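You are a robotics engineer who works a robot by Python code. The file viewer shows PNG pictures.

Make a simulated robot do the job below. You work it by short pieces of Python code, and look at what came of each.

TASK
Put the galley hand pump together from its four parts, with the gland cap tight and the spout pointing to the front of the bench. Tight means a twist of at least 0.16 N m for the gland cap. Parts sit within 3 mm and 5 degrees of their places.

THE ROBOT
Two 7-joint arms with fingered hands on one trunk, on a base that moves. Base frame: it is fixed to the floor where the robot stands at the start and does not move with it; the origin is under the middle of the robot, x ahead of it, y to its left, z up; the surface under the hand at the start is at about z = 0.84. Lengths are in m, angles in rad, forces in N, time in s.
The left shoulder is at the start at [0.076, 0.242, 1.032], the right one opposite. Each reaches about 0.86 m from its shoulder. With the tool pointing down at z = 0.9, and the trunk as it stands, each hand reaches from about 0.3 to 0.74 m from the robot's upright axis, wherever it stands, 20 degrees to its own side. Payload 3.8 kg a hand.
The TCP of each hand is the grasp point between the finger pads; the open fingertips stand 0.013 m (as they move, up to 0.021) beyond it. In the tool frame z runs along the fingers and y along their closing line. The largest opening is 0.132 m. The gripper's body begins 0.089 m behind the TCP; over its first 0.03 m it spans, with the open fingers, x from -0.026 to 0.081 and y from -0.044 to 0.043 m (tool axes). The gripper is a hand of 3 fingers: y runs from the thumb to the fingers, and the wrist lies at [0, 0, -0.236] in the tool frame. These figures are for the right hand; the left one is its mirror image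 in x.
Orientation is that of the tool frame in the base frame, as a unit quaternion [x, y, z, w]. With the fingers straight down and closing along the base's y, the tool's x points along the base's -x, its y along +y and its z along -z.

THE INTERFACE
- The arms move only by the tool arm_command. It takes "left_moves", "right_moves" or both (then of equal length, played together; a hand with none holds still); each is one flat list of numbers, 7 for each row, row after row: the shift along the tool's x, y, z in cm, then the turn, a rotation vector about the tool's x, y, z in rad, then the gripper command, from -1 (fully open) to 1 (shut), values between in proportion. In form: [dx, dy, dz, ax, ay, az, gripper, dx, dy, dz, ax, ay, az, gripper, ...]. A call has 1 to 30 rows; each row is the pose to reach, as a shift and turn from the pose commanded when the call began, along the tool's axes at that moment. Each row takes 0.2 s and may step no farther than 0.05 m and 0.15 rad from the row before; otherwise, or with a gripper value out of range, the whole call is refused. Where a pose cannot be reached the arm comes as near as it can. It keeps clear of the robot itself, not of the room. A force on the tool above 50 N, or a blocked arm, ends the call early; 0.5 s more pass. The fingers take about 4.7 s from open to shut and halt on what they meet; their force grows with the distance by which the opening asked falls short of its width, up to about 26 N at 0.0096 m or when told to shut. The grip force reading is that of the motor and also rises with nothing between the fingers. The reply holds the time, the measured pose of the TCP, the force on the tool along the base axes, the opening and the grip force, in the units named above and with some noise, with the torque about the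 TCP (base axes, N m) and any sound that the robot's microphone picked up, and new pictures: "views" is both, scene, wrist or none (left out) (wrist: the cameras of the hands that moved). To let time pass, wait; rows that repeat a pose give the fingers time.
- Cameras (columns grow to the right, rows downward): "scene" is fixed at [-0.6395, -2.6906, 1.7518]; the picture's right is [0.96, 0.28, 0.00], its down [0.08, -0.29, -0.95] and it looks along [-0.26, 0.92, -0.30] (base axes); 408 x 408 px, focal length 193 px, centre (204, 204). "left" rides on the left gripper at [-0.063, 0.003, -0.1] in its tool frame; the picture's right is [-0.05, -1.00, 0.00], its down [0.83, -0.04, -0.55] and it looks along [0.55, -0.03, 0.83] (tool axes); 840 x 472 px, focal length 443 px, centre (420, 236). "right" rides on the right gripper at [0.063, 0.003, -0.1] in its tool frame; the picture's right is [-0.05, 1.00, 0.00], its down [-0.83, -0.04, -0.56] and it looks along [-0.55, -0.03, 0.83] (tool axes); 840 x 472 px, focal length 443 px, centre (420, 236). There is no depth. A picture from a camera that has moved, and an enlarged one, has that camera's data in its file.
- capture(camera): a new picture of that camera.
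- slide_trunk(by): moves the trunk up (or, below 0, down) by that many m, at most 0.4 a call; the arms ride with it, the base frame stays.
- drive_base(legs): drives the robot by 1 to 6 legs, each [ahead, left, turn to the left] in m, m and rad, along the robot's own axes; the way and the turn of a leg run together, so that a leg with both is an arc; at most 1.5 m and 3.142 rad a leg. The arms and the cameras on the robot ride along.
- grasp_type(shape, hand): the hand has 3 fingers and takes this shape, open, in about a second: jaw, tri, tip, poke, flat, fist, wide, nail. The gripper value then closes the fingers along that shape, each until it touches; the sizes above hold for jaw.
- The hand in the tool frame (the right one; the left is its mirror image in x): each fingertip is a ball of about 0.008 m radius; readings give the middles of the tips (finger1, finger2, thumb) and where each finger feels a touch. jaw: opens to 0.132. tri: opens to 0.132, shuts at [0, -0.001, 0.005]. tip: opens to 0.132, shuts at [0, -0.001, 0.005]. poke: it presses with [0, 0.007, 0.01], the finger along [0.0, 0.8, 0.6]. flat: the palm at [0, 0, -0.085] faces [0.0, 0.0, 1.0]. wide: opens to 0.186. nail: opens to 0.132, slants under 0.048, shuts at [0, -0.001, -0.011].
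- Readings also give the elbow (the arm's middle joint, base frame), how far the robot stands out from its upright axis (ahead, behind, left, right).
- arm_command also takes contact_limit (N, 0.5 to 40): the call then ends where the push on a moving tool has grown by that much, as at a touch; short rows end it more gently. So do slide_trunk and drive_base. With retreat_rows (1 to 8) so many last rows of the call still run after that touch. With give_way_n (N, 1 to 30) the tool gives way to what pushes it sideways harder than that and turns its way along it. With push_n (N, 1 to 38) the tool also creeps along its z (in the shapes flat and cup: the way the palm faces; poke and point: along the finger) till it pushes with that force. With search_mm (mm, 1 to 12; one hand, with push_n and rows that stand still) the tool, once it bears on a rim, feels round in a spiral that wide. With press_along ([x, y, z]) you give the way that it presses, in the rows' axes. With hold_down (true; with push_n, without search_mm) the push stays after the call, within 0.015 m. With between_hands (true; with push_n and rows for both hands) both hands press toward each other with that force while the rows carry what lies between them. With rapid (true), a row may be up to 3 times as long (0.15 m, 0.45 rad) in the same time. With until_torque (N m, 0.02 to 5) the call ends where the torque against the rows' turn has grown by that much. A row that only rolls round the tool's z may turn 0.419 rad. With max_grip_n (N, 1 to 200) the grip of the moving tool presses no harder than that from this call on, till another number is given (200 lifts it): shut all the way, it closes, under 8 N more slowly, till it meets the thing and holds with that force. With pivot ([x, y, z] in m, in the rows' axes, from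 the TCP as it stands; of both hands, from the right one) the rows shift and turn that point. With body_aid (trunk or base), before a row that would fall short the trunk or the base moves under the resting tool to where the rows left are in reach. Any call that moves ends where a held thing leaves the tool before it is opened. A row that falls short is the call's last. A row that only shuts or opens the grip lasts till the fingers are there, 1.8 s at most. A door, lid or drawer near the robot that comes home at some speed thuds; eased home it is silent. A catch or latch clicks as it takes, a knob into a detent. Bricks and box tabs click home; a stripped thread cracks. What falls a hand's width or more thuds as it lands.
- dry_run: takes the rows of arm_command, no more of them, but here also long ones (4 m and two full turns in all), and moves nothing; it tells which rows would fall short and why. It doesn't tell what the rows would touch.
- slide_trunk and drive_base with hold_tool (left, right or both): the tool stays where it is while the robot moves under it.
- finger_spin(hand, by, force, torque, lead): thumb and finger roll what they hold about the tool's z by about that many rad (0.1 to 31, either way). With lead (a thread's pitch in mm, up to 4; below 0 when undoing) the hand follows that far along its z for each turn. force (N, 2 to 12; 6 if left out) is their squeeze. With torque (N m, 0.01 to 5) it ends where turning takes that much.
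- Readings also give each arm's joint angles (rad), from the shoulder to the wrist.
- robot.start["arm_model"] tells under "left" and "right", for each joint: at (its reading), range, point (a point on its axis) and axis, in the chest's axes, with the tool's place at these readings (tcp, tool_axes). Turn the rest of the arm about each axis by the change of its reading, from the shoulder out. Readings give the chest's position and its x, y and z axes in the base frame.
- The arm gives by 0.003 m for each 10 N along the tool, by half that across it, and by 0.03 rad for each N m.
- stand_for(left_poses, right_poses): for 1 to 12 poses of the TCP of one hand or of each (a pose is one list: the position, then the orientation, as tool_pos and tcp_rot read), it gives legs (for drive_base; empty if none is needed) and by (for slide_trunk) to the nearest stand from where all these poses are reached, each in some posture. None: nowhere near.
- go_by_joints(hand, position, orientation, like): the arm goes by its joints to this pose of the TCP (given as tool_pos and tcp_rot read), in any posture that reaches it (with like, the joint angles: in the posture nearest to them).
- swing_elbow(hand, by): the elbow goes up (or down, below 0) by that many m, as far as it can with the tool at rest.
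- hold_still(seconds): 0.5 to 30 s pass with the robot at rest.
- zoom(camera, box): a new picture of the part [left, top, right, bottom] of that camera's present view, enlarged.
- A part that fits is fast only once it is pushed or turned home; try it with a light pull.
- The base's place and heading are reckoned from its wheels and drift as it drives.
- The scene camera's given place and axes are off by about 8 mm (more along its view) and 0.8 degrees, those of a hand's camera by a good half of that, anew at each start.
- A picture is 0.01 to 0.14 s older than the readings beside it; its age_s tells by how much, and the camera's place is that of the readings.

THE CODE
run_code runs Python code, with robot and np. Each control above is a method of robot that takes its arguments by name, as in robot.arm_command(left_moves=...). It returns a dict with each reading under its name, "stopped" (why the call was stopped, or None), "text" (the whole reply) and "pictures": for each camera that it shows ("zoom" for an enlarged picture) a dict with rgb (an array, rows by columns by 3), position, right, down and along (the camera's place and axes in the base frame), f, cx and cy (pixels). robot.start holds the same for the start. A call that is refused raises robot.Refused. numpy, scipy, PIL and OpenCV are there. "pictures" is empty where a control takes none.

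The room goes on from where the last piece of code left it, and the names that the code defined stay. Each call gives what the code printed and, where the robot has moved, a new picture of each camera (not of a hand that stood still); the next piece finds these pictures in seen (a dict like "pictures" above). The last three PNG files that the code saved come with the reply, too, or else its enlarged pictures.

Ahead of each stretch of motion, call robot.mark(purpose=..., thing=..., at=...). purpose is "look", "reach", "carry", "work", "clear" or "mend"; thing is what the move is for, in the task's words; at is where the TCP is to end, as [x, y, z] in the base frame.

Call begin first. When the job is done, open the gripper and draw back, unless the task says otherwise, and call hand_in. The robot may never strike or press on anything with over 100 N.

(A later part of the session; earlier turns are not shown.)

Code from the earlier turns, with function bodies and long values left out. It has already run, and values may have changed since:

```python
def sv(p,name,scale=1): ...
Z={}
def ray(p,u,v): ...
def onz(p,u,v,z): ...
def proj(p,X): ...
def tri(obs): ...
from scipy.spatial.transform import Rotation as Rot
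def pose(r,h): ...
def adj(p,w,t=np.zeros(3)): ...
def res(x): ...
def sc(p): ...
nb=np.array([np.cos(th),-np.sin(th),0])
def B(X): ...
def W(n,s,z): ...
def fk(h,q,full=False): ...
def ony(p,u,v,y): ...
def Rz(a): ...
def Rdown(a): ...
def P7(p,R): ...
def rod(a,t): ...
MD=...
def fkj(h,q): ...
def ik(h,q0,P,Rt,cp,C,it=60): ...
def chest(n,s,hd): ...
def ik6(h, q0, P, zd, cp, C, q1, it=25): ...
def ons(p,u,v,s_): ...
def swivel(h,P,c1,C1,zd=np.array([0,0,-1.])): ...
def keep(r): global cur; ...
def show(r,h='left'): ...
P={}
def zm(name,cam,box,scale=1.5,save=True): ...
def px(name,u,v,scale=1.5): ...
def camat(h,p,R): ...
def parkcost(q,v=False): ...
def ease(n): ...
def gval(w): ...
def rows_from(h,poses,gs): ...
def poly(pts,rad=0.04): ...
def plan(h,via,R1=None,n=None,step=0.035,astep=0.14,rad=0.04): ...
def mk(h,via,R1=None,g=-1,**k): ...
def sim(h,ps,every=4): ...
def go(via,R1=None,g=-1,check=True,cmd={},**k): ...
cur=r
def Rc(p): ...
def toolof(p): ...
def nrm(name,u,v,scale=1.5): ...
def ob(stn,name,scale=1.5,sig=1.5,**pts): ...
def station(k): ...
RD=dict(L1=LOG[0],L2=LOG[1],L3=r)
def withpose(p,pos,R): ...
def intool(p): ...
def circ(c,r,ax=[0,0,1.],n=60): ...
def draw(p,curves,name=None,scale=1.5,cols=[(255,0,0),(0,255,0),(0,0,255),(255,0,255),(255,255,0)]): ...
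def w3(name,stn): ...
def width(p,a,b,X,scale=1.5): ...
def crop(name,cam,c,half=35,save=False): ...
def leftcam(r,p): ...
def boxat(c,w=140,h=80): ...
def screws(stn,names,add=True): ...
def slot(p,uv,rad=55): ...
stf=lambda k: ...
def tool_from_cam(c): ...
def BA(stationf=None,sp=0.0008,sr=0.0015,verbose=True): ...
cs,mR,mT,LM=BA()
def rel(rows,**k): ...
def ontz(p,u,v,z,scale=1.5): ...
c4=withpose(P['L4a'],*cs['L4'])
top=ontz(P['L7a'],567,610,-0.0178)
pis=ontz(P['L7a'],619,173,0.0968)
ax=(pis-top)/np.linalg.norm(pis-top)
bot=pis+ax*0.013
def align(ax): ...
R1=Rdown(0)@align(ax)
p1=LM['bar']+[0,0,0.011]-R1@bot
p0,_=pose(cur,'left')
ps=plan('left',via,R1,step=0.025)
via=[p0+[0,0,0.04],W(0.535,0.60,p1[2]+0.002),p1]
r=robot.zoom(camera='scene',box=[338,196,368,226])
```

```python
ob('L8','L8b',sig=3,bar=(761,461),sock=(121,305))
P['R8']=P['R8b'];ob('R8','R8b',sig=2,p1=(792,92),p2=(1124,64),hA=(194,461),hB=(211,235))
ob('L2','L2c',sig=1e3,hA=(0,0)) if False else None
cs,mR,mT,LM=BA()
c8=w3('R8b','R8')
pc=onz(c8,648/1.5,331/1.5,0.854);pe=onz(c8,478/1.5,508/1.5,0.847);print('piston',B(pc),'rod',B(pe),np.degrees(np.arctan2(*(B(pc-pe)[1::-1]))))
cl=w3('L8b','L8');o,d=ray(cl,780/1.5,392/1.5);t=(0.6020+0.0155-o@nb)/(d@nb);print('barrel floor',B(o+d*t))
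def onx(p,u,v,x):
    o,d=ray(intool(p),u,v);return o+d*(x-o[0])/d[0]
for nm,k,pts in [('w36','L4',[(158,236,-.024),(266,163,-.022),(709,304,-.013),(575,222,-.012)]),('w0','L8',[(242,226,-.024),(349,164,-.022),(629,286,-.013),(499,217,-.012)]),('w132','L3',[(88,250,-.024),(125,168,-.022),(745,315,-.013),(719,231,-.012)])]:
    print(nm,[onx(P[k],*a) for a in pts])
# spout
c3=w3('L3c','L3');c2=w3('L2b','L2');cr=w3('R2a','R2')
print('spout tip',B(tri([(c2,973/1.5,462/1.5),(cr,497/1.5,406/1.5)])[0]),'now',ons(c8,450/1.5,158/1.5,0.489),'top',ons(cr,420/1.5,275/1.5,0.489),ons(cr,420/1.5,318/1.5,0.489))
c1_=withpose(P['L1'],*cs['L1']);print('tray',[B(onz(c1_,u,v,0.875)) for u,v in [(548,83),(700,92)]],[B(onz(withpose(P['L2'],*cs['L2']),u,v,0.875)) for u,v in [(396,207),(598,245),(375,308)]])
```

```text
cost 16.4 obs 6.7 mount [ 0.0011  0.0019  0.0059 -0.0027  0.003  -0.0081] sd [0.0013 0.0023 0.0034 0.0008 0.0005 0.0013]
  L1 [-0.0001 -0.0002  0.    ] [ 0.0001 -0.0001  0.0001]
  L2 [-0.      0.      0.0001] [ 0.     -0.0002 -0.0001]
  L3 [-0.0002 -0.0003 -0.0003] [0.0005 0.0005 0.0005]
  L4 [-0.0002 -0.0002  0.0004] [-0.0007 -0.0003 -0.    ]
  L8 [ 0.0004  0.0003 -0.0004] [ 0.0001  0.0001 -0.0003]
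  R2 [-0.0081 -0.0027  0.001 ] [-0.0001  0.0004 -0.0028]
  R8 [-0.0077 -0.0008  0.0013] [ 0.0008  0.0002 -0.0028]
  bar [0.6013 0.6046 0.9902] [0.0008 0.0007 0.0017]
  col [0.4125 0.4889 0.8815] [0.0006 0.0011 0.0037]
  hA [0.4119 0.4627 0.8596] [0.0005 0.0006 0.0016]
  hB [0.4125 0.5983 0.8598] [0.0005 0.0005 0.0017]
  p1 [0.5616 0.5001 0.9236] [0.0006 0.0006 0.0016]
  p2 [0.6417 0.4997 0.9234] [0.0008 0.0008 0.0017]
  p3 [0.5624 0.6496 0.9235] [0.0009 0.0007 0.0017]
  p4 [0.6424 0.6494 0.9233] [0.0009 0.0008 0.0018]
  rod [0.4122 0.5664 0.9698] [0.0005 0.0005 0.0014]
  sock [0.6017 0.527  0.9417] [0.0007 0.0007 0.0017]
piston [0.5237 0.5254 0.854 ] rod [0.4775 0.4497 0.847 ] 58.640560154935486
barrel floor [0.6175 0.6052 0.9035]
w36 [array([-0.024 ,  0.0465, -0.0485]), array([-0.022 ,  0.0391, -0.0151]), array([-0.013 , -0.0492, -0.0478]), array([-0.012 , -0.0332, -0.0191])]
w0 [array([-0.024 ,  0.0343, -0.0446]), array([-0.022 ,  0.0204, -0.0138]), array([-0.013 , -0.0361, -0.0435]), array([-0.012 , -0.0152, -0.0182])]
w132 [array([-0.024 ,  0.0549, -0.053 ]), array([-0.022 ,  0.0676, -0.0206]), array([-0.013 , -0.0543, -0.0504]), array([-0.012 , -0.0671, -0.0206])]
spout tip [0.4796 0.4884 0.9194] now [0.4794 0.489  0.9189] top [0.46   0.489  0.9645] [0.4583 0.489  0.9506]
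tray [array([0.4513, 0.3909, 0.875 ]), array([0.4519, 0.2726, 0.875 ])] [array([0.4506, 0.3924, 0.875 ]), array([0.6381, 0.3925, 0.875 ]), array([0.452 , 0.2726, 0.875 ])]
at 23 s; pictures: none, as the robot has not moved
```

```python
c1=np.array(cur['chest position']);C1=np.array(cur['chest axes']).T
G=W(0.476,0.447,0.853)
def scan(Pt,zd=np.array([0,0,-1.]),want=None):
    rg=MD['left']['rg'];seen_=[]
    for q1 in np.arange(-1.1,2.97,0.3):
        for q in ([0,2.2,-0.4,1.2,-0.9,1.8,0],[0,1.0,-1.5,1.4,-1.1,1.5,0],[0,2.3,0.8,2,-0.9,1.2,0],[0,1.2,0.5,1.5,0.3,-1.2,0],[0,2.0,-0.5,1.5,0.3,-1.2,0],[0,0.5,0,1.8,1.2,-1.0,0]):
            r=ik6('left',q,Pt,zd,c1,C1,q1)
            if r is None: continue
            qq=r[0];mg=np.minimum(qq-rg[:,0],rg[:,1]-qq)[:6].min()
            if mg<-0.02 or any(np.abs(qq-a).max()<0.01 for a in seen_):continue
            seen_.append(qq);x=r[2][:,0];q7=np.arctan2(np.cross(x,want)@(-zd),x@want)
            print(round(mg,2),qq[:6].round(2),'q7',round(q7,2),'elbow',B(r[1][3]).round(2))
def Rtilt(az,t): # tool x at azimuth az, raised by t
    return Rdown(az)@Rot.from_rotvec([0,t,0]).as_matrix()
RG=Rtilt(np.radians(58.6),np.radians(5));print(B(RG[:,0]),B(RG[:,2]))
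scan(G,RG[:,2],RG[:,0])
for be in (50,75):
    for z in (1.11,1.01):
        print('insert',be,z);scan(W(0.601,0.605,z),W(np.cos(np.radians(be)),np.sin(np.radians(be)),0),np.array([0,0,-1.]))
ps=plan('left',[G-RG[:,2]*0.16],RG);ps+=[(G-RG[:,2]*d,RG) for d in (0.12,0.08,0.04,0)]
print(robot.dry_run(left_moves=rows_from('left',ps,[0]*len(ps)))['text'])
```

```text
[0.519  0.8503 0.0872] [ 0.0454  0.0744 -0.9962]
0.05 [-1.1   2.07  1.68  2.25 -1.46  1.45] q7 -2.67 elbow [0.28 0.66 1.13]
0.05 [-1.1   2.07  1.68  2.25  1.68 -1.45] q7 0.47 elbow [0.28 0.66 1.13]
0.26 [-0.8   2.08  1.37  2.25 -1.42  1.41] q7 -2.67 elbow [0.28 0.66 1.14]
0.26 [-0.8   2.08  1.37  2.25  1.72 -1.41] q7 0.47 elbow [0.28 0.66 1.14]
0.25 [-0.5   2.09  1.06  2.26 -1.38  1.35] q7 -2.68 elbow [0.28 0.66 1.16]
0.25 [-0.5   2.09  1.06  2.26  1.76 -1.35] q7 0.46 elbow [0.28 0.66 1.16]
0.24 [-0.2   2.14  0.74  2.27 -1.33  1.28] q7 -2.7 elbow [0.28 0.65 1.18]
0.24 [-0.2   2.14  0.74  2.27  1.81 -1.28] q7 0.44 elbow [0.28 0.65 1.18]
0.22 [ 0.1   2.26  0.38  2.29 -1.24  1.12] q7 -2.74 elbow [0.28 0.62 1.22]
0.22 [ 0.1   2.26  0.38  2.29  1.9  -1.12] q7 0.4 elbow [0.28 0.62 1.22]
-0.0 [ 1.    1.34 -0.13  2.35 -1.57  2.01] q7 -2.59 elbow [0.32 0.67 0.97]
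-0.0 [ 1.    1.33 -0.13  2.35  1.57 -2.01] q7 0.55 elbow [0.32 0.66 0.97]
0.14 [ 1.3   1.67 -0.6   2.37 -1.46  1.63] q7 -2.61 elbow [0.3  0.68 1.08]
0.15 [ 1.3   1.67 -0.6   2.37  1.68 -1.63] q7 0.53 elbow [0.3  0.68 1.08]
0.13 [ 1.6   1.74 -0.95  2.38 -1.45  1.53] q7 -2.62 elbow [0.3  0.68 1.11]
0.13 [ 1.6   1.74 -0.95  2.38  1.69 -1.53] q7 0.52 elbow [0.3  0.68 1.11]
0.12 [ 1.9   1.77 -1.29  2.39 -1.45  1.47] q7 -2.63 elbow [0.29 0.67 1.12]
0.12 [ 1.9   1.77 -1.29  2.39  1.69 -1.47] q7 0.51 elbow [0.29 0.67 1.12]
0.12 [ 2.2   1.77 -1.63  2.39 -1.46  1.42] q7 -2.63 elbow [0.29 0.67 1.14]
0.12 [ 2.2   1.77 -1.63  2.39  1.69 -1.42] q7 0.51 elbow [0.29 0.67 1.14]
0.12 [ 2.5   1.76 -1.97  2.39 -1.46  1.37] q7 -2.64 elbow [0.29 0.66 1.15]
0.0 [ 2.5  -0.4   1.97  2.39  1.48  1.44] q7 1.12 elbow [0.41 0.14 1.1 ]
0.0 [ 2.5  -0.4   1.97  2.39 -1.66 -1.44] q7 -2.02 elbow [0.41 0.14 1.1 ]
0.12 [ 2.5   1.76 -1.97  2.39  1.68 -1.37] q7 0.5 elbow [0.29 0.66 1.15]
0.13 [ 2.8   1.72 -2.31  2.38 -1.46  1.3 ] q7 -2.65 elbow [0.29 0.66 1.17]
0.14 [ 2.8  -0.23  2.31  2.38  1.39  1.12] q7 1.16 elbow [0.39 0.16 1.19]
0.14 [ 2.8   1.72 -2.31  2.38  1.68 -1.3 ] q7 0.49 elbow [0.29 0.66 1.17]
insert 50 1.11
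-0.0 [-1.1   2.05  1.76  2.3  -2.87  1.92] q7 0.11 elbow [0.28 0.67 1.13]
0.05 [-1.1   2.05  1.76  2.3   0.28 -1.92] q7 -3.03 elbow [0.28 0.67 1.13]
0.04 [-0.8   2.05  1.46  2.3  -2.82  1.91] q7 0.15 elbow [0.27 0.66 1.14]
0.1 [-0.8   2.05  1.46  2.3   0.32 -1.91] q7 -2.99 elbow [0.27 0.66 1.14]
0.09 [-0.5   2.06  1.16  2.31 -2.77  1.89] q7 0.19 elbow [0.27 0.66 1.15]
0.12 [-0.5   2.06  1.16  2.31  0.37 -1.89] q7 -2.95 elbow [0.27 0.66 1.15]
0.14 [-0.2   2.08  0.85  2.32 -2.72  1.87] q7 0.24 elbow [0.27 0.66 1.17]
0.14 [-0.2   2.08  0.85  2.32  0.43 -1.87] q7 -2.9 elbow [0.27 0.66 1.17]
0.18 [ 0.1   2.15  0.52  2.33 -2.65  1.83] q7 0.33 elbow [0.27 0.65 1.19]
0.18 [ 0.1   2.15  0.52  2.33  0.5  -1.83] q7 -2.81 elbow [0.27 0.65 1.19]
0.1 [ 1.3   0.11  0.51  2.41 -0.75 -1.41] q7 1.41 elbow [0.42 0.36 0.82]
0.01 [ 1.3   1.69 -0.51  2.41  0.23 -2.  ] q7 3.08 elbow [0.3  0.68 1.09]
0.01 [ 1.6   1.77 -0.86  2.43 -2.85  1.97] q7 0.04 elbow [0.29 0.68 1.11]
0.09 [ 1.6  -0.26  0.86  2.43 -0.75 -1.06] q7 1.03 elbow [0.43 0.23 0.89]
0.04 [ 1.6   1.77 -0.86  2.43  0.29 -1.97] q7 -3.1 elbow [0.29 0.68 1.11]
0.03 [ 1.9   1.79 -1.2   2.44 -2.83  1.96] q7 0.1 elbow [0.29 0.67 1.13]
-0.01 [ 1.9  -0.42  1.2   2.44 -0.65 -0.86] q7 0.73 elbow [0.42 0.17 0.96]
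0.05 [ 1.9   1.79 -1.2   2.44  0.31 -1.96] q7 -3.04 elbow [0.29 0.67 1.13]
0.03 [ 2.2   1.8  -1.53  2.44 -2.83  1.94] q7 0.14 elbow [0.28 0.67 1.14]
0.06 [ 2.2   1.8  -1.53  2.44  0.31 -1.94] q7 -3.0 elbow [0.28 0.67 1.14]
0.03 [ 2.5   1.8  -1.87  2.44 -2.83  1.93] q7 0.18 elbow [0.28 0.67 1.15]
0.07 [ 2.5   1.8  -1.87  2.44  0.31 -1.93] q7 -2.96 elbow [0.28 0.67 1.15]
0.04 [ 2.8   1.77 -2.2   2.43 -2.82  1.92] q7 0.23 elbow [0.28 0.66 1.17]
0.08 [ 2.8  -0.31  2.2   2.43  0.14 -0.61] q7 -0.48 elbow [0.38 0.14 1.18]
0.08 [ 2.8   1.77 -2.2   2.43  0.32 -1.92] q7 -2.91 elbow [0.28 0.66 1.17]
insert 50 1.01
0.05 [-1.1   2.13  1.4   2.31  0.14 -1.95] q7 -2.74 elbow [0.3  0.66 1.12]
0.07 [-0.8   2.15  1.09  2.32  0.21 -1.94] q7 -2.66 elbow [0.3  0.65 1.14]
0.02 [-0.5   2.2   0.77  2.33 -2.84  1.92] q7 0.58 elbow [0.31 0.64 1.16]
0.09 [-0.5   2.2   0.77  2.33  0.3  -1.92] q7 -2.56 elbow [0.31 0.64 1.16]
0.16 [-0.2   2.36  0.41  2.35 -2.7   1.85] q7 0.78 elbow [0.32 0.61 1.21]
0.16 [-0.2   2.36  0.41  2.35  0.44 -1.85] q7 -2.37 elbow [0.32 0.61 1.21]
0.09 [ 1.   -0.09  0.53  2.43 -0.74 -1.1 ] q7 1.58 elbow [0.33 0.32 0.75]
-0.0 [ 1.    1.55 -0.53  2.43 -0.07 -2.01] q7 -3.11 elbow [0.3  0.68 1.02]
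-0.01 [ 1.3  -0.41  0.9   2.44 -0.6  -0.82] q7 1.16 elbow [0.36 0.21 0.82]
-0.01 [ 1.3   1.66 -0.9   2.44  0.03 -2.01] q7 -2.94 elbow [0.3  0.68 1.07]
-0.0 [ 1.6   1.7  -1.25  2.45  0.08 -2.01] q7 -2.84 elbow [0.31 0.67 1.09]
0.0 [ 1.9   1.71 -1.59  2.45  0.11 -2.  ] q7 -2.76 elbow [0.31 0.67 1.11]
0.01 [ 2.2   1.7  -1.94  2.45  0.13 -2.  ] q7 -2.69 elbow [0.31 0.66 1.13]
0.02 [ 2.5  -0.38  2.29  2.44  0.44 -0.71] q7 -0.42 elbow [0.41 0.14 1.09]
0.03 [ 2.5   1.65 -2.29  2.44  0.18 -1.98] q7 -2.59 elbow [0.32 0.65 1.16]
insert 75 1.11
0.42 [ 1.3   0.27  0.23  2.09 -1.29 -1.57] q7 1.84 elbow [0.43 0.4  0.83]
0.1 [ 1.6  -0.3   0.77  2.11 -1.6  -0.89] q7 1.75 elbow [0.42 0.21 0.89]
0.06 [ 2.8  -0.34  2.31  2.11  2.08 -0.33] q7 -2.33 elbow [0.38 0.13 1.17]
insert 75 1.01
0.05 [ 1.3  -0.35  0.71  2.12 -1.61 -0.86] q7 2.03 elbow [0.37 0.22 0.82]
left hand would fall short: row 9, 10, 11, 12, 13, 14 (row 9: joint 2, 7 at its end (1 is at the shoulder); short by 0.017 m and 0.07 rad; another posture of the arm reaches the last pose; with body_aid the robot looks for a place from which the rows are in reach)
left fingertips at the last pose, as now bent (base frame): [[0.576, 0.286, 0.849], [0.594, 0.301, 0.851], [0.578, 0.301, 0.851]]
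at 23 s; pictures: scene
```

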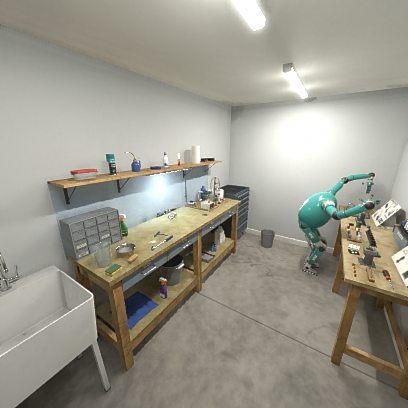

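```python
for be in (-10,5,20,35):
    for z in (1.11,1.01):
        print('insert',be,z);scan(W(0.601,0.605,z),W(np.cos(np.radians(be)),np.sin(np.radians(be)),0),np.array([0,0,-1.]))
```

```text
] q7 0.81 elbow [0.41 0.37 0.81]
0.09 [ 1.6   2.32 -1.6   2.42 -0.7  -0.77] q7 -2.24 elbow [0.13 0.67 1.17]
0.08 [ 1.6   0.07  1.6   2.42 -2.66  1.92] q7 -2.63 elbow [0.47 0.33 0.88]
0.08 [ 1.6   0.07  1.6   2.42  0.48 -1.92] q7 0.52 elbow [0.47 0.33 0.88]
0.09 [ 1.9   2.34 -1.83  2.42 -0.65 -0.69] q7 -2.38 elbow [0.11 0.68 1.14]
0.1 [ 2.2   2.38 -2.05  2.41 -0.55 -0.61] q7 -2.58 elbow [0.1  0.68 1.1 ]
0.09 [ 2.5   2.47 -2.24  2.4  -0.37 -0.53] q7 -2.88 elbow [0.09 0.68 1.05]
-0.02 [2.5  0.44 2.24 2.4  2.82 2.02] q7 2.47 elbow [0.49 0.37 1.18]
-0.02 [ 2.5   0.44  2.24  2.4  -0.32 -2.02] q7 -0.68 elbow [0.49 0.37 1.18]
0.13 [2.8  0.72 2.37 2.39 2.56 1.83] q7 2.05 elbow [0.43 0.44 1.26]
0.13 [ 2.8   0.72  2.37  2.39 -0.59 -1.83] q7 -1.1 elbow [0.43 0.44 1.26]
insert 20 1.11
0.05 [-1.1   1.59  1.67  2.41  0.18 -1.04] q7 -2.99 elbow [0.13 0.69 1.14]
0.1 [-0.8   1.59  1.44  2.41  0.23 -1.06] q7 -3.11 elbow [0.14 0.7  1.11]
0.0 [-0.5   1.56  1.22  2.42 -2.86  1.09] q7 -0.09 elbow [0.14 0.7  1.08]
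0.09 [-0.5   1.56  1.22  2.42  0.28 -1.09] q7 3.05 elbow [0.14 0.7  1.08]
0.05 [-0.2   1.51  1.01  2.43 -2.81  1.13] q7 -0.23 elbow [0.15 0.71 1.04]
0.09 [-0.2   1.51  1.01  2.43  0.33 -1.13] q7 2.91 elbow [0.15 0.71 1.04]
0.07 [ 0.1   1.4   0.83  2.44 -2.77  1.2 ] q7 -0.42 elbow [0.17 0.7  0.99]
0.07 [ 0.1   1.4   0.83  2.44  0.37 -1.2 ] q7 2.72 elbow [0.17 0.7  0.99]
0.06 [ 0.4   1.22  0.71  2.45 -2.74  1.3 ] q7 -0.68 elbow [0.21 0.69 0.92]
0.06 [ 0.4   1.22  0.71  2.45  0.4  -1.3 ] q7 2.46 elbow [0.21 0.69 0.92]
0.04 [ 0.7   0.93  0.67  2.47 -2.76  1.45] q7 -1.05 elbow [0.27 0.63 0.85]
0.04 [ 0.7   0.94  0.67  2.47  0.38 -1.45] q7 2.1 elbow [0.27 0.63 0.85]
-0.01 [ 1.    2.58 -0.75  2.48 -0.01 -0.93] q7 -2.28 elbow [0.14 0.59 1.28]
0.02 [ 1.    0.6   0.75  2.48 -2.84  1.61] q7 -1.48 elbow [0.36 0.53 0.81]
0.03 [ 1.    0.6   0.75  2.48  0.3  -1.61] q7 1.66 elbow [0.36 0.54 0.81]
0.02 [ 1.3   2.43 -0.91  2.5   0.09 -0.94] q7 -2.57 elbow [0.13 0.63 1.23]
0.02 [ 1.3   0.31  0.91  2.5   0.17 -1.72] q7 1.21 elbow [0.43 0.43 0.83]
0.01 [ 1.6   0.11  1.12  2.51  0.03 -1.76] q7 0.82 elbow [0.47 0.34 0.89]
0.0 [ 1.6   2.35 -1.12  2.51  0.15 -0.96] q7 -2.77 elbow [0.12 0.66 1.19]
-0.0 [ 1.9   0.    1.35  2.51 -0.09 -1.75] q7 0.46 elbow [0.49 0.28 0.97]
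-0.0 [ 1.9   2.31 -1.35  2.51  0.19 -0.98] q7 -2.93 elbow [0.12 0.67 1.15]
-0.0 [ 2.2  -0.03  1.6   2.52 -0.19 -1.7 ] q7 0.14 elbow [0.49 0.25 1.06]
-0.0 [ 2.2   2.3  -1.6   2.52  0.21 -1.01] q7 -3.07 elbow [0.13 0.68 1.12]
-0.0 [ 2.5   0.02  1.84  2.51 -0.27 -1.63] q7 -0.17 elbow [0.47 0.24 1.15]
-0.0 [ 2.5   2.31 -1.84  2.51  0.23 -1.03] q7 3.08 elbow [0.13 0.69 1.09]
0.01 [2.8  0.14 2.07 2.51 2.82 1.53] q7 2.63 elbow [0.43 0.26 1.25]
0.01 [ 2.8   0.14  2.07  2.51 -0.33 -1.53] q7 -0.51 elbow [0.43 0.26 1.25]
0.01 [ 2.8   2.36 -2.07  2.51  0.26 -1.07] q7 2.92 elbow [0.14 0.69 1.05]
insert 20 1.01
0.05 [-1.1   1.69  1.27  2.42 -0.24 -1.16] q7 -2.7 elbow [0.16 0.69 1.13]
0.08 [-0.8   1.66  1.03  2.43 -0.21 -1.14] q7 -2.79 elbow [0.16 0.7  1.1 ]
0.07 [-0.5   1.59  0.81  2.44 -0.17 -1.12] q7 -2.92 elbow [0.15 0.7  1.07]
0.05 [-0.2   1.45  0.62  2.46 -0.1  -1.1 ] q7 -3.14 elbow [0.14 0.7  1.01]
0.04 [ 0.1   1.17  0.52  2.48  0.   -1.08] q7 2.76 elbow [0.14 0.68 0.92]
-0.01 [ 0.4   2.51 -0.57  2.49  2.88  1.31] q7 1.16 elbow [0.25 0.59 1.27]
0.02 [ 0.4   0.75  0.57  2.49  0.16 -1.13] q7 2.17 elbow [0.19 0.6  0.8 ]
0.02 [ 0.4   2.51 -0.57  2.49 -0.26 -1.31] q7 -1.98 elbow [0.25 0.59 1.27]
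0.0 [ 0.7   2.33 -0.74  2.51 -0.27 -1.25] q7 -2.23 elbow [0.21 0.63 1.23]
-0.02 [ 0.7   0.34  0.74  2.51 -2.88  1.24] q7 -1.55 elbow [0.26 0.48 0.74]
0.01 [ 0.7   0.34  0.74  2.51  0.26 -1.24] q7 1.6 elbow [0.26 0.48 0.74]
-0.01 [ 1.    2.24 -0.97  2.52 -0.27 -1.21] q7 -2.38 elbow [0.19 0.66 1.2 ]
-0.01 [ 1.    0.06  0.97  2.52 -2.84  1.37] q7 -1.99 elbow [0.34 0.38 0.75]
-0.01 [ 1.    0.06  0.97  2.52  0.3  -1.37] q7 1.15 elbow [0.34 0.38 0.75]
-0.02 [ 1.3   2.19 -1.23  2.53 -0.27 -1.19] q7 -2.49 elbow [0.18 0.67 1.18]
-0.02 [ 1.3  -0.1   1.23  2.53 -2.85  1.48] q7 -2.33 elbow [0.4  0.31 0.8 ]
-0.02 [ 1.3  -0.1   1.23  2.53  0.3  -1.48] q7 0.81 elbow [0.4  0.31 0.8 ]
-0.02 [ 1.9  -0.14  1.77  2.53  0.22 -1.64] q7 0.21 elbow [0.47 0.25 0.95]
-0.01 [ 2.2  -0.04  2.04  2.53  0.14 -1.7 ] q7 -0.11 elbow [0.49 0.25 1.05]
-0.01 [ 2.2   2.21 -2.04  2.53 -0.29 -1.11] q7 -2.76 elbow [0.15 0.69 1.11]
-0.0 [ 2.5   0.18  2.29  2.52  0.02 -1.73] q7 -0.51 elbow [0.49 0.29 1.16]
-0.0 [ 2.5   2.27 -2.29  2.52 -0.28 -1.08] q7 -2.89 elbow [0.14 0.69 1.08]
0.01 [ 2.8   0.52  2.5   2.5  -0.15 -1.7 ] q7 -1.01 elbow [0.44 0.38 1.26]
0.01 [ 2.8   2.4  -2.5   2.5  -0.24 -1.03] q7 -3.09 elbow [0.13 0.69 1.03]
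insert 35 1.11
0.05 [-1.1   1.81  1.73  2.41  0.25 -1.52] q7 -3.02 elbow [0.2  0.69 1.14]
-0.01 [-0.8   1.82  1.46  2.41 -2.88  1.53] q7 0.09 elbow [0.21 0.69 1.13]
0.11 [-0.8   1.82  1.46  2.41  0.26 -1.53] q7 -3.05 elbow [0.21 0.69 1.13]
-0.0 [-0.5   1.81  1.19  2.41 -2.86  1.54] q7 0.06 elbow [0.21 0.69 1.12]
0.1 [-0.5   1.81  1.19  2.41  0.28 -1.54] q7 -3.09 elbow [0.21 0.69 1.12]
0.01 [-0.2   1.78  0.93  2.42 -2.86  1.56] q7 0.01 elbow [0.21 0.69 1.11]
0.09 [-0.2   1.78  0.93  2.42  0.29 -1.56] q7 -3.13 elbow [0.21 0.69 1.11]
0.0 [ 0.1   1.73  0.68  2.44 -2.86  1.58] q7 -0.06 elbow [0.22 0.7  1.08]
0.08 [ 0.1   1.73  0.68  2.44  0.28 -1.58] q7 3.08 elbow [0.22 0.7  1.08]
0.06 [ 0.4   1.61  0.46  2.45  0.25 -1.62] q7 2.94 elbow [0.23 0.7  1.04]
-0.01 [ 0.7   2.58 -0.35  2.47  0.4  -1.26] q7 -2.37 elbow [0.19 0.57 1.29]
0.04 [ 0.7   1.28  0.35  2.47  0.13 -1.7 ] q7 2.57 elbow [0.27 0.68 0.94]
0.02 [ 1.    2.25 -0.46  2.49 -2.76  1.41] q7 0.41 elbow [0.19 0.65 1.22]
0.02 [ 1.    0.69  0.46  2.49 -0.13 -1.7 ] q7 1.87 elbow [0.36 0.55 0.83]
0.02 [ 1.    2.25 -0.46  2.49  0.38 -1.41] q7 -2.73 elbow [0.19 0.65 1.22]
0.01 [ 1.3   2.13 -0.69  2.51 -2.79  1.47] q7 0.27 elbow [0.2  0.67 1.18]
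0.01 [ 1.3   0.19  0.69  2.51 -0.3  -1.56] q7 1.27 elbow [0.43 0.39 0.82]
0.01 [ 1.3   2.13 -0.69  2.51  0.35 -1.47] q7 -2.87 elbow [0.2  0.67 1.18]
-0.01 [ 1.6   2.08 -0.97  2.52 -2.82  1.49] q7 0.2 elbow [0.2  0.68 1.16]
-0.01 [ 1.6  -0.09  0.97  2.52 -0.35 -1.42] q7 0.84 elbow [0.45 0.28 0.89]
-0.01 [ 1.6   2.08 -0.97  2.52  0.32 -1.49] q7 -2.94 elbow [0.2  0.68 1.16]
-0.01 [ 1.9   2.06 -1.26  2.53 -2.85  1.51] q7 0.15 elbow [0.2  0.68 1.15]
-0.01 [ 1.9  -0.24  1.26  2.53 -0.33 -1.31] q7 0.52 elbow [0.46 0.21 0.96]
-0.01 [ 1.9   2.06 -1.26  2.53  0.29 -1.51] q7 -2.99 elbow [0.2  0.68 1.15]
-0.02 [ 2.2   2.05 -1.56  2.53 -2.88  1.52] q7 0.11 elbow [0.2  0.69 1.13]
-0.02 [ 2.2  -0.28  1.56  2.53 -0.28 -1.22] q7 0.23 elbow [0.45 0.18 1.04]
-0.02 [ 2.2   2.05 -1.56  2.53  0.26 -1.52] q7 -3.04 elbow [0.2  0.69 1.13]
-0.01 [ 2.5  -0.25  1.85  2.53 -0.2  -1.15] q7 -0.07 elbow [0.44 0.17 1.12]
-0.01 [ 2.5   2.06 -1.85  2.53  0.23 -1.53] q7 -3.08 elbow [0.21 0.69 1.12]
-0.01 [ 2.8  -0.11  2.15  2.52 -0.09 -1.1 ] q7 -0.43 elbow [0.41 0.19 1.21]
-0.01 [ 2.8   2.08 -2.15  2.52  0.2  -1.54] q7 -3.13 elbow [0.21 0.69 1.11]
insert 35 1.01
0.05 [-1.1   1.91  1.34  2.42 -0.04 -1.6 ] q7 -2.75 elbow [0.23 0.68 1.13]
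0.09 [-0.8   1.91  1.05  2.42 -0.02 -1.6 ] q7 -2.75 elbow [0.23 0.68 1.12]
0.08 [-0.5   1.9   0.77  2.44 -0.   -1.6 ] q7 -2.76 elbow [0.23 0.69 1.12]
0.06 [-0.2   1.89  0.49  2.45  0.   -1.61] q7 -2.77 elbow [0.23 0.69 1.12]
0.04 [ 0.1   1.84  0.22  2.47 -0.   -1.61] q7 -2.83 elbow [0.23 0.69 1.1 ]
0.02 [ 0.4   2.05 -0.17  2.49  0.06 -1.61] q7 -2.61 elbow [0.24 0.67 1.16]
0.02 [ 0.4   1.3   0.18  2.49 -0.15 -1.57] q7 2.88 elbow [0.22 0.69 0.94]
0.0 [ 0.7   1.97 -0.44  2.51  0.03 -1.61] q7 -2.7 elbow [0.24 0.68 1.14]
0.0 [ 0.7   0.42  0.44  2.51 -0.27 -1.34] q7 1.91 elbow [0.27 0.5  0.75]
-0.01 [ 1.   -0.06  0.74  2.53 -0.2  -1.2 ] q7 1.29 elbow [0.33 0.34 0.75]
-0.01 [ 1.    1.96 -0.74  2.53  0.01 -1.61] q7 -2.72 elbow [0.24 0.68 1.13]
-0.02 [ 2.5  -0.14  2.31  2.53  0.27 -1.26] q7 -0.4 elbow [0.45 0.2  1.12]
-0.02 [ 2.5   1.95 -2.31  2.53 -0.12 -1.61] q7 -2.77 elbow [0.23 0.69 1.12]
at 23 s; pictures: none, as the robot has not moved
```

```python
def rows_from(h,poses,gs):
    p0,R0=pose(cur,h);out=[];prev=np.zeros(3)
    for (p,R),g in zip(poses,gs):
        w=Rot.from_matrix(R0.T@R).as_rotvec();a=np.linalg.norm(w)
        if a>1e-6: w=min([w*(1+k*2*np.pi/a) for k in (-2,-1,0,1)],key=lambda v:np.linalg.norm(v-prev))
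        prev=w;out+=list(R0.T@(p-p0)*100)+list(w)+[g]
    return [float(a) for a in out]
rad=np.radians
def Rins(be,el,roll):
    # tool z at azimuth be, elevation el; roll=0: tool x points down (or back, when z is down)
    z=W(np.cos(be)*np.cos(el),np.sin(be)*np.cos(el),np.sin(el));x=W(np.cos(be)*np.sin(el),np.sin(be)*np.sin(el),-np.cos(el))
    return np.stack([x,np.cross(z,x),z],1)@Rz(roll)
RG=Rtilt(rad(58.6),rad(3))
for be in (40,48):
    ch=[(W(0.575,0.57,1.10),Rdown(rad(-75))),(W(0.545,0.53,1.08),Rdown(rad(-150))),(W(0.51,0.48,1.05),Rdown(rad(-225))),(G-RG[:,2]*0.17,RG),(G,RG),(G-RG[:,2]*0.17,RG)]
    RI=Rins(rad(be),0,0);w0=G-RG[:,2]*(0.17+0.236);w1=W(0.601,0.605,1.115)-RI[:,2]*0.241
    for t in (0.2,0.4,0.6,0.8,1):
        R=Rins(rad(be),rad(-87)*(1-t),rad(180+be-58.6)*(1-t));ch.append((w0+(w1-w0)*t**1.5+R[:,2]*0.236,R));print(B(ch[-1][0]),'piston',B(ch[-1][0]+R[:,0]*0.105))
    ch.append((W(0.601,0.605,1.015)-RI[:,2]*0.005,RI))
    print(robot.dry_run(left_moves=rows_from('left',ch,[0]*len(ch)))['text'])
```

```text
[0.5236 0.4836 1.0244] piston [0.5188 0.586  1.0475]
[0.5635 0.5272 1.0357] piston [0.504  0.6134 1.0433]
[0.5908 0.5633 1.0571] piston [0.5102 0.6194 1.0201]
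[0.6027 0.5888 1.0852] piston [0.5463 0.6147 1.0005]
[0.5972 0.6018 1.115 ] piston [0.5972 0.6018 1.01  ]
left hand would fall short: row 12 (row 12: joint 5 at its end (1 is at the shoulder); short by 0.071 m and 0.0 rad; another posture of the arm reaches the last pose; with body_aid the robot looks for a place from which the rows are in reach)
left fingertips at the last pose, as now bent (base frame): [[0.742, 0.419, 1.028], [0.742, 0.419, 1.004], [0.745, 0.41, 1.016]]
[0.5177 0.4897 1.0244] piston [0.51   0.5911 1.0505]
[0.5553 0.5356 1.0357] piston [0.4901 0.6169 1.0487]
[0.5829 0.5715 1.0571] piston [0.4955 0.6197 1.0245]
[0.5976 0.5941 1.0852] piston [0.5367 0.6139 1.002 ]
[0.5977 0.6013 1.115 ] piston [0.5977 0.6013 1.01  ]
every row is in reach
left fingertips at the last pose, as now bent (base frame): [[0.742, 0.418, 1.028], [0.741, 0.419, 1.004], [0.746, 0.41, 1.016]]
at 23 s; pictures: scene
```

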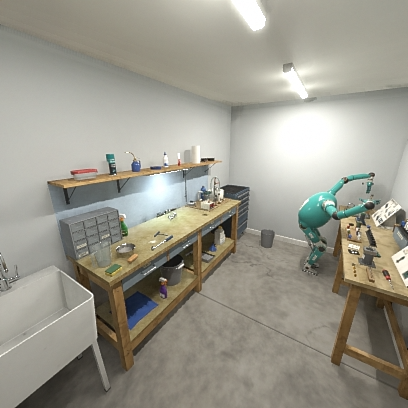

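```python
robot.mark(purpose='mend',thing='fallen plunger of the hand pump',at=[float(a) for a in G])
r=go([W(0.545,0.53,1.08)],Rdown(rad(-150)),g=gval(0.045),astep=0.147,cmd=dict(views='wrist'))
P['L9']=r['pictures']['left'];RD['L9']=r;sv(P['L9'],'L9.png')
c=proj(leftcam(cur,P['L9']),W(0.495,0.477,0.85));zm('L9a','left',boxat(c,300,170))
r=go([G-RG[:,2]*0.15],RG,g=gval(0.045),astep=0.147)
zm('L10a','left',[270,20,570,280]);
```

```text
t 27.6 stopped None | B [0.5445 0.5308 1.0815] az -149.5 zdir [-0.0018 -0.0008 -1.    ] 
 F [-0.5, -0.2, -0.7] M [-0.01, -0.01, 0.0] w 0.0452 g 0.0 
 q [0.129, 2.276, 0.723, 1.482, -0.944, 1.815, -0.646] elbow [0.274 0.615 1.228]
t 32.2 stopped None | B [0.4727 0.4399 1.003 ] az 58.4 zdir [ 0.0345  0.0438 -0.9984] 
 F [0.5, -0.4, 1.0] M [0.02, -0.01, -0.02] w 0.0452 g 0.0 
 q [0.01, 2.119, 0.993, 2.07, -1.011, 1.684, -2.793] elbow [0.263 0.647 1.187]
at 32 s; pictures: scene, right, left, L9.png, L9a.png, L10a.png
```

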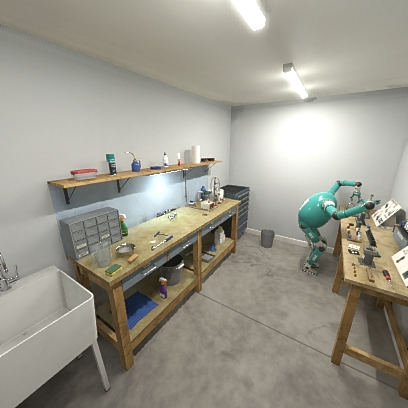

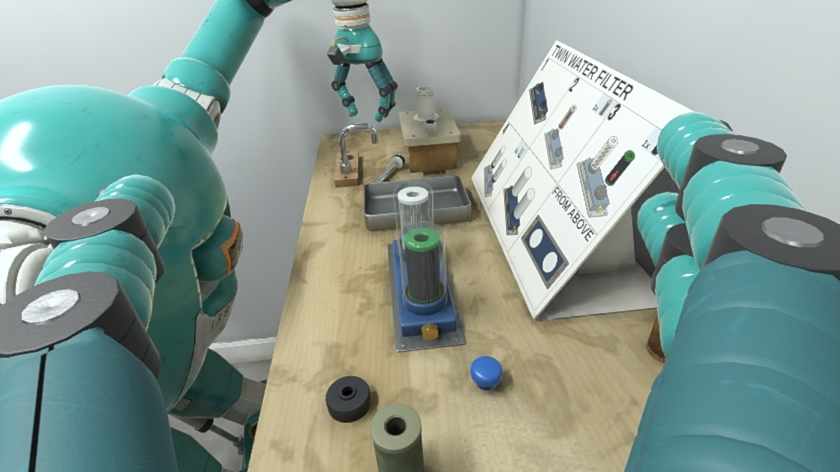

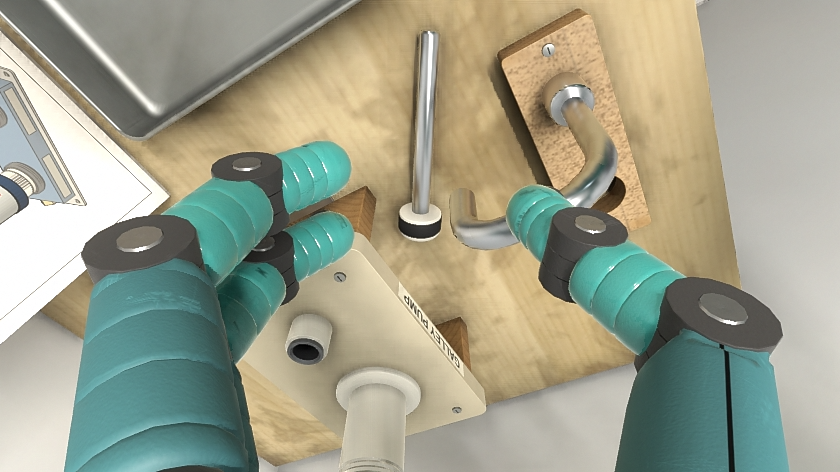

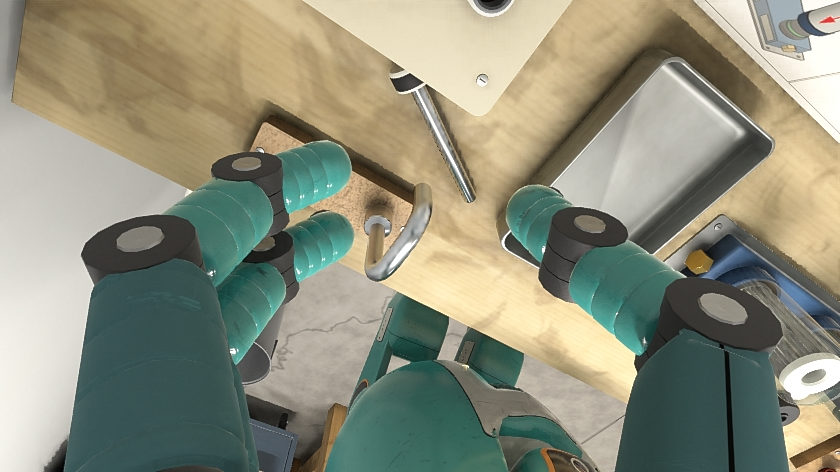

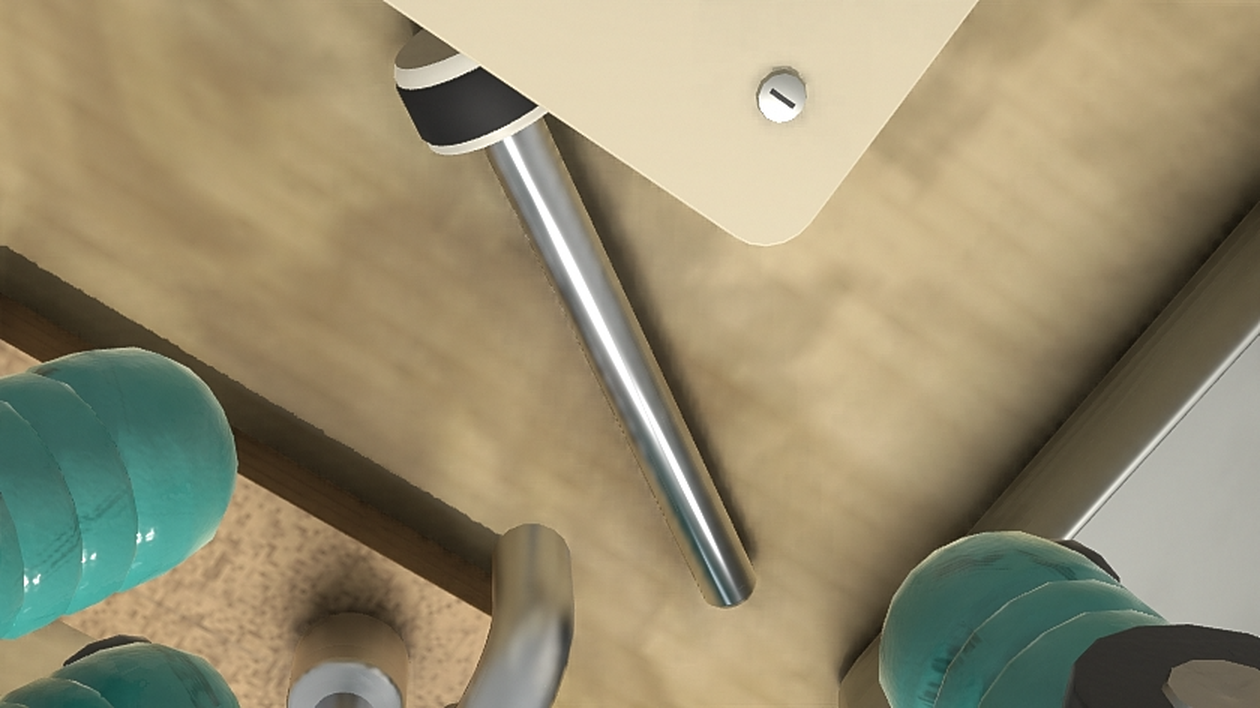

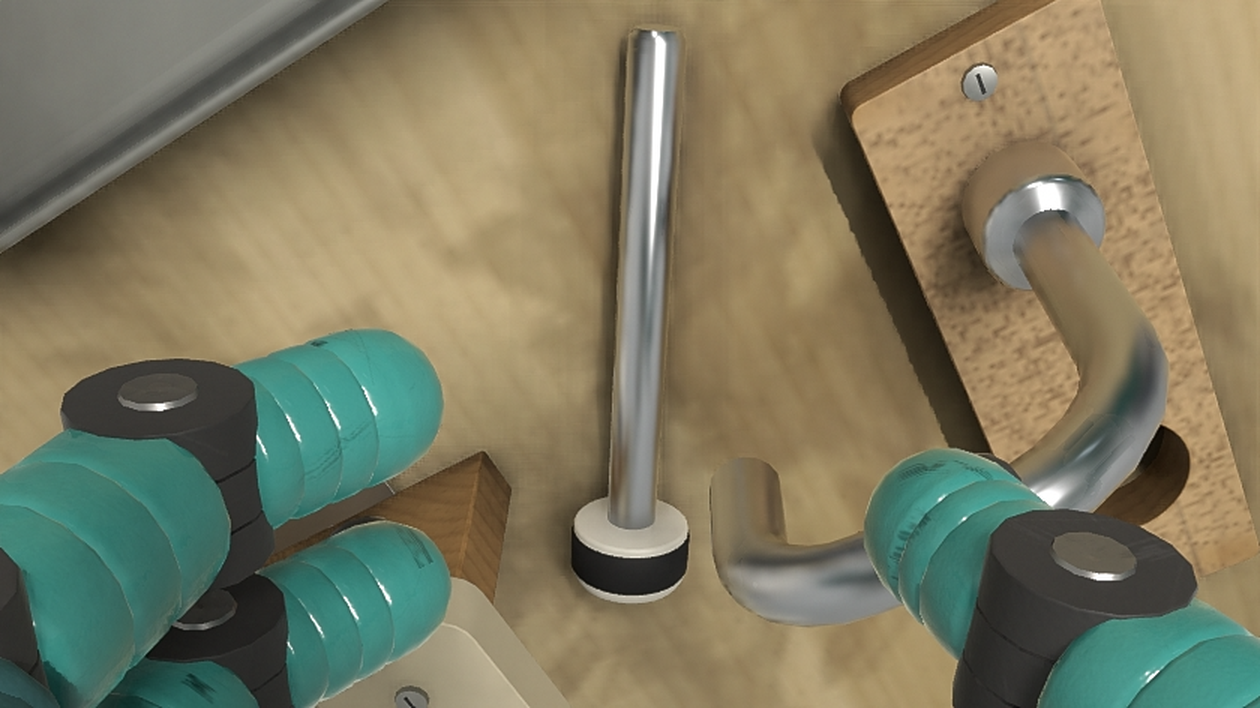

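```python
P['L10']=seen['left'];RD['L10']=cur
screws('L10',['hA','p1','p3']);ob('L9','L9a',p1=(782,99))
cs,mR,mT,LM=BA()
ca=w3('L10a','L10');cb=w3('L9a','L9')
E,rr=tri([(ca,655/1.5,29/1.5),(cb,732/1.5,590/1.5)]);print('end',B(E),rr)
Q,rr=tri([(ca,632/1.5,516/1.5),(w3('R8b','R8'),648/1.5,331/1.5)]);print('piston',B(Q),rr,np.linalg.norm(Q-E),np.degrees(np.arctan2(*(B(Q-E)[1::-1]))))
print('seal dia',width(ca,(571,545),(690,549),Q+0.006*(Q-E)/.114),'len',np.linalg.norm(onz(ca,630/1.5,603/1.5,Q[2]+0.0135)-onz(ca,631/1.5,549/1.5,Q[2]+0.0135)))
zm('R10a','right',[295,5,435,135])
```

```text
hA [422. 239.] [419.7 241.7] 406
p1 [421. 237.] [416.8 240.1] 319
p3 [421. 237.] [419.4 239.2] 146
cost 19.3 obs 6.9 mount [ 0.0011  0.0022  0.0049 -0.003   0.0029 -0.0084] sd [0.0012 0.0019 0.0031 0.0006 0.0005 0.0012]
  L1 [ 0.0002 -0.0001 -0.    ] [-0.0002  0.0002  0.0002]
  L10 [ 0.0001 -0.0001  0.    ] [-0.0001  0.0003 -0.0002]
  L2 [-0.      0.0002  0.0001] [-0.0002 -0.0003 -0.0002]
  L3 [-0.0002 -0.0002 -0.0003] [0.0005 0.0004 0.0005]
  L4 [-0.0002 -0.0002  0.0004] [-0.0007 -0.0004  0.0001]
  L8 [ 0.0004  0.0003 -0.0004] [ 0.      0.0001 -0.0003]
  L9 [-0.0004 -0.0003  0.    ] [ 0.0008 -0.0005  0.    ]
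  R2 [-0.0079 -0.0031  0.0019] [ 0.0004  0.0008 -0.0027]
  R8 [-0.0075 -0.0012  0.0019] [ 0.0011  0.0005 -0.0026]
  bar [0.6009 0.6049 0.9906] [0.0007 0.0006 0.0015]
  col [0.4124 0.489  0.8816] [0.0006 0.001  0.0036]
  hA [0.4118 0.4629 0.8601] [0.0004 0.0005 0.0013]
  hB [0.4122 0.5985 0.8603] [0.0005 0.0005 0.0015]
  p1 [0.5614 0.5004 0.9241] [0.0004 0.0004 0.0013]
  p2 [0.6415 0.5001 0.9239] [0.0006 0.0006 0.0014]
  p3 [0.5619 0.6498 0.924 ] [0.0007 0.0006 0.0014]
  p4 [0.642  0.6497 0.9238] [0.0008 0.0007 0.0016]
  rod [0.4119 0.5666 0.9701] [0.0004 0.0004 0.0013]
  sock [0.6014 0.5273 0.9422] [0.0006 0.0006 0.0015]
end [0.4637 0.4264 0.8458] [array([1.2, 0.3]), array([ 1.1, -0.3])]
piston [0.5224 0.5209 0.8563] [array([-1.9,  1.8]), array([-2.2,  1.3])] 0.11167902863031633 58.13248991490646
seal dia 0.030002383849099486 len 0.016385462237833954
at 32 s; pictures: tiles.png, R10a.png
```

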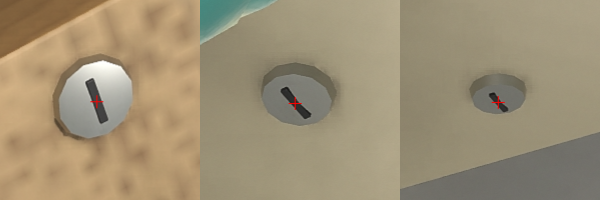

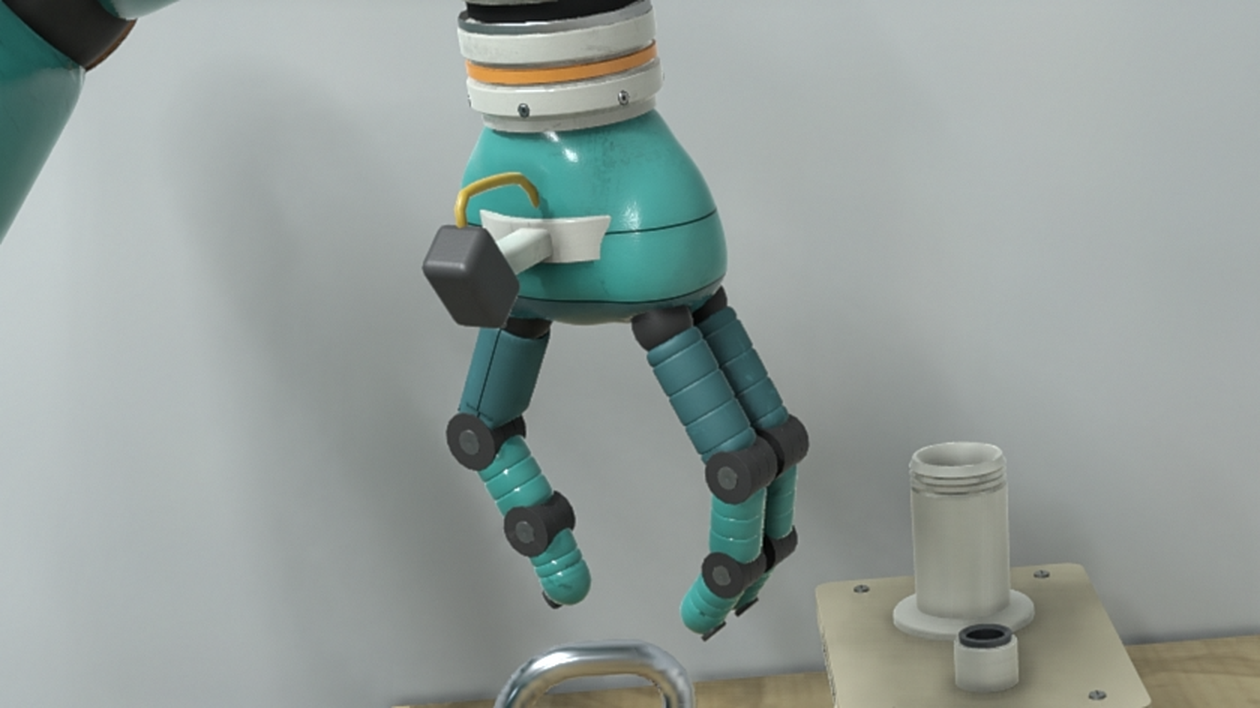

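```python
dr=(Q-E)/np.linalg.norm(Q-E);RG=Rtilt(rad(58.3),rad(3.5))
Gc=E+0.022*dr;G=Gc-RG[:,2]*0.005;print(B(G))
r=go([W(0.477,0.429,0.965),W(0.477,0.431,0.886),G+[0,0,0.009]],RG,g=gval(0.026),step=0.015,rad=0.015,cmd=dict(contact_limit=5));print(r['left_fingertips'],r.get('left_touch'))
zm('L11a','left',[290,100,570,330]);zm('R11a','right',[300,70,440,200])
```

```text
[0.4751 0.4448 0.8528]
t 38.5 stopped None | B [0.474  0.4447 0.8602] az 58.4 zdir [ 0.0281  0.049  -0.9984] 
 F [0.7, 0.0, -0.7] M [0.04, -0.02, 0.07] w 0.026 g 0.0 
 q [-0.202, 2.117, 0.775, 2.26, -1.293, 1.302, -2.726] elbow [0.278 0.653 1.172]
[[-0.0124, 0.0213, 0.0055], [0.0116, 0.0214, 0.0053], [0.0006, -0.0226, 0.0045]] None
at 39 s; pictures: scene, right, left, L11a.png, R11a.png
```

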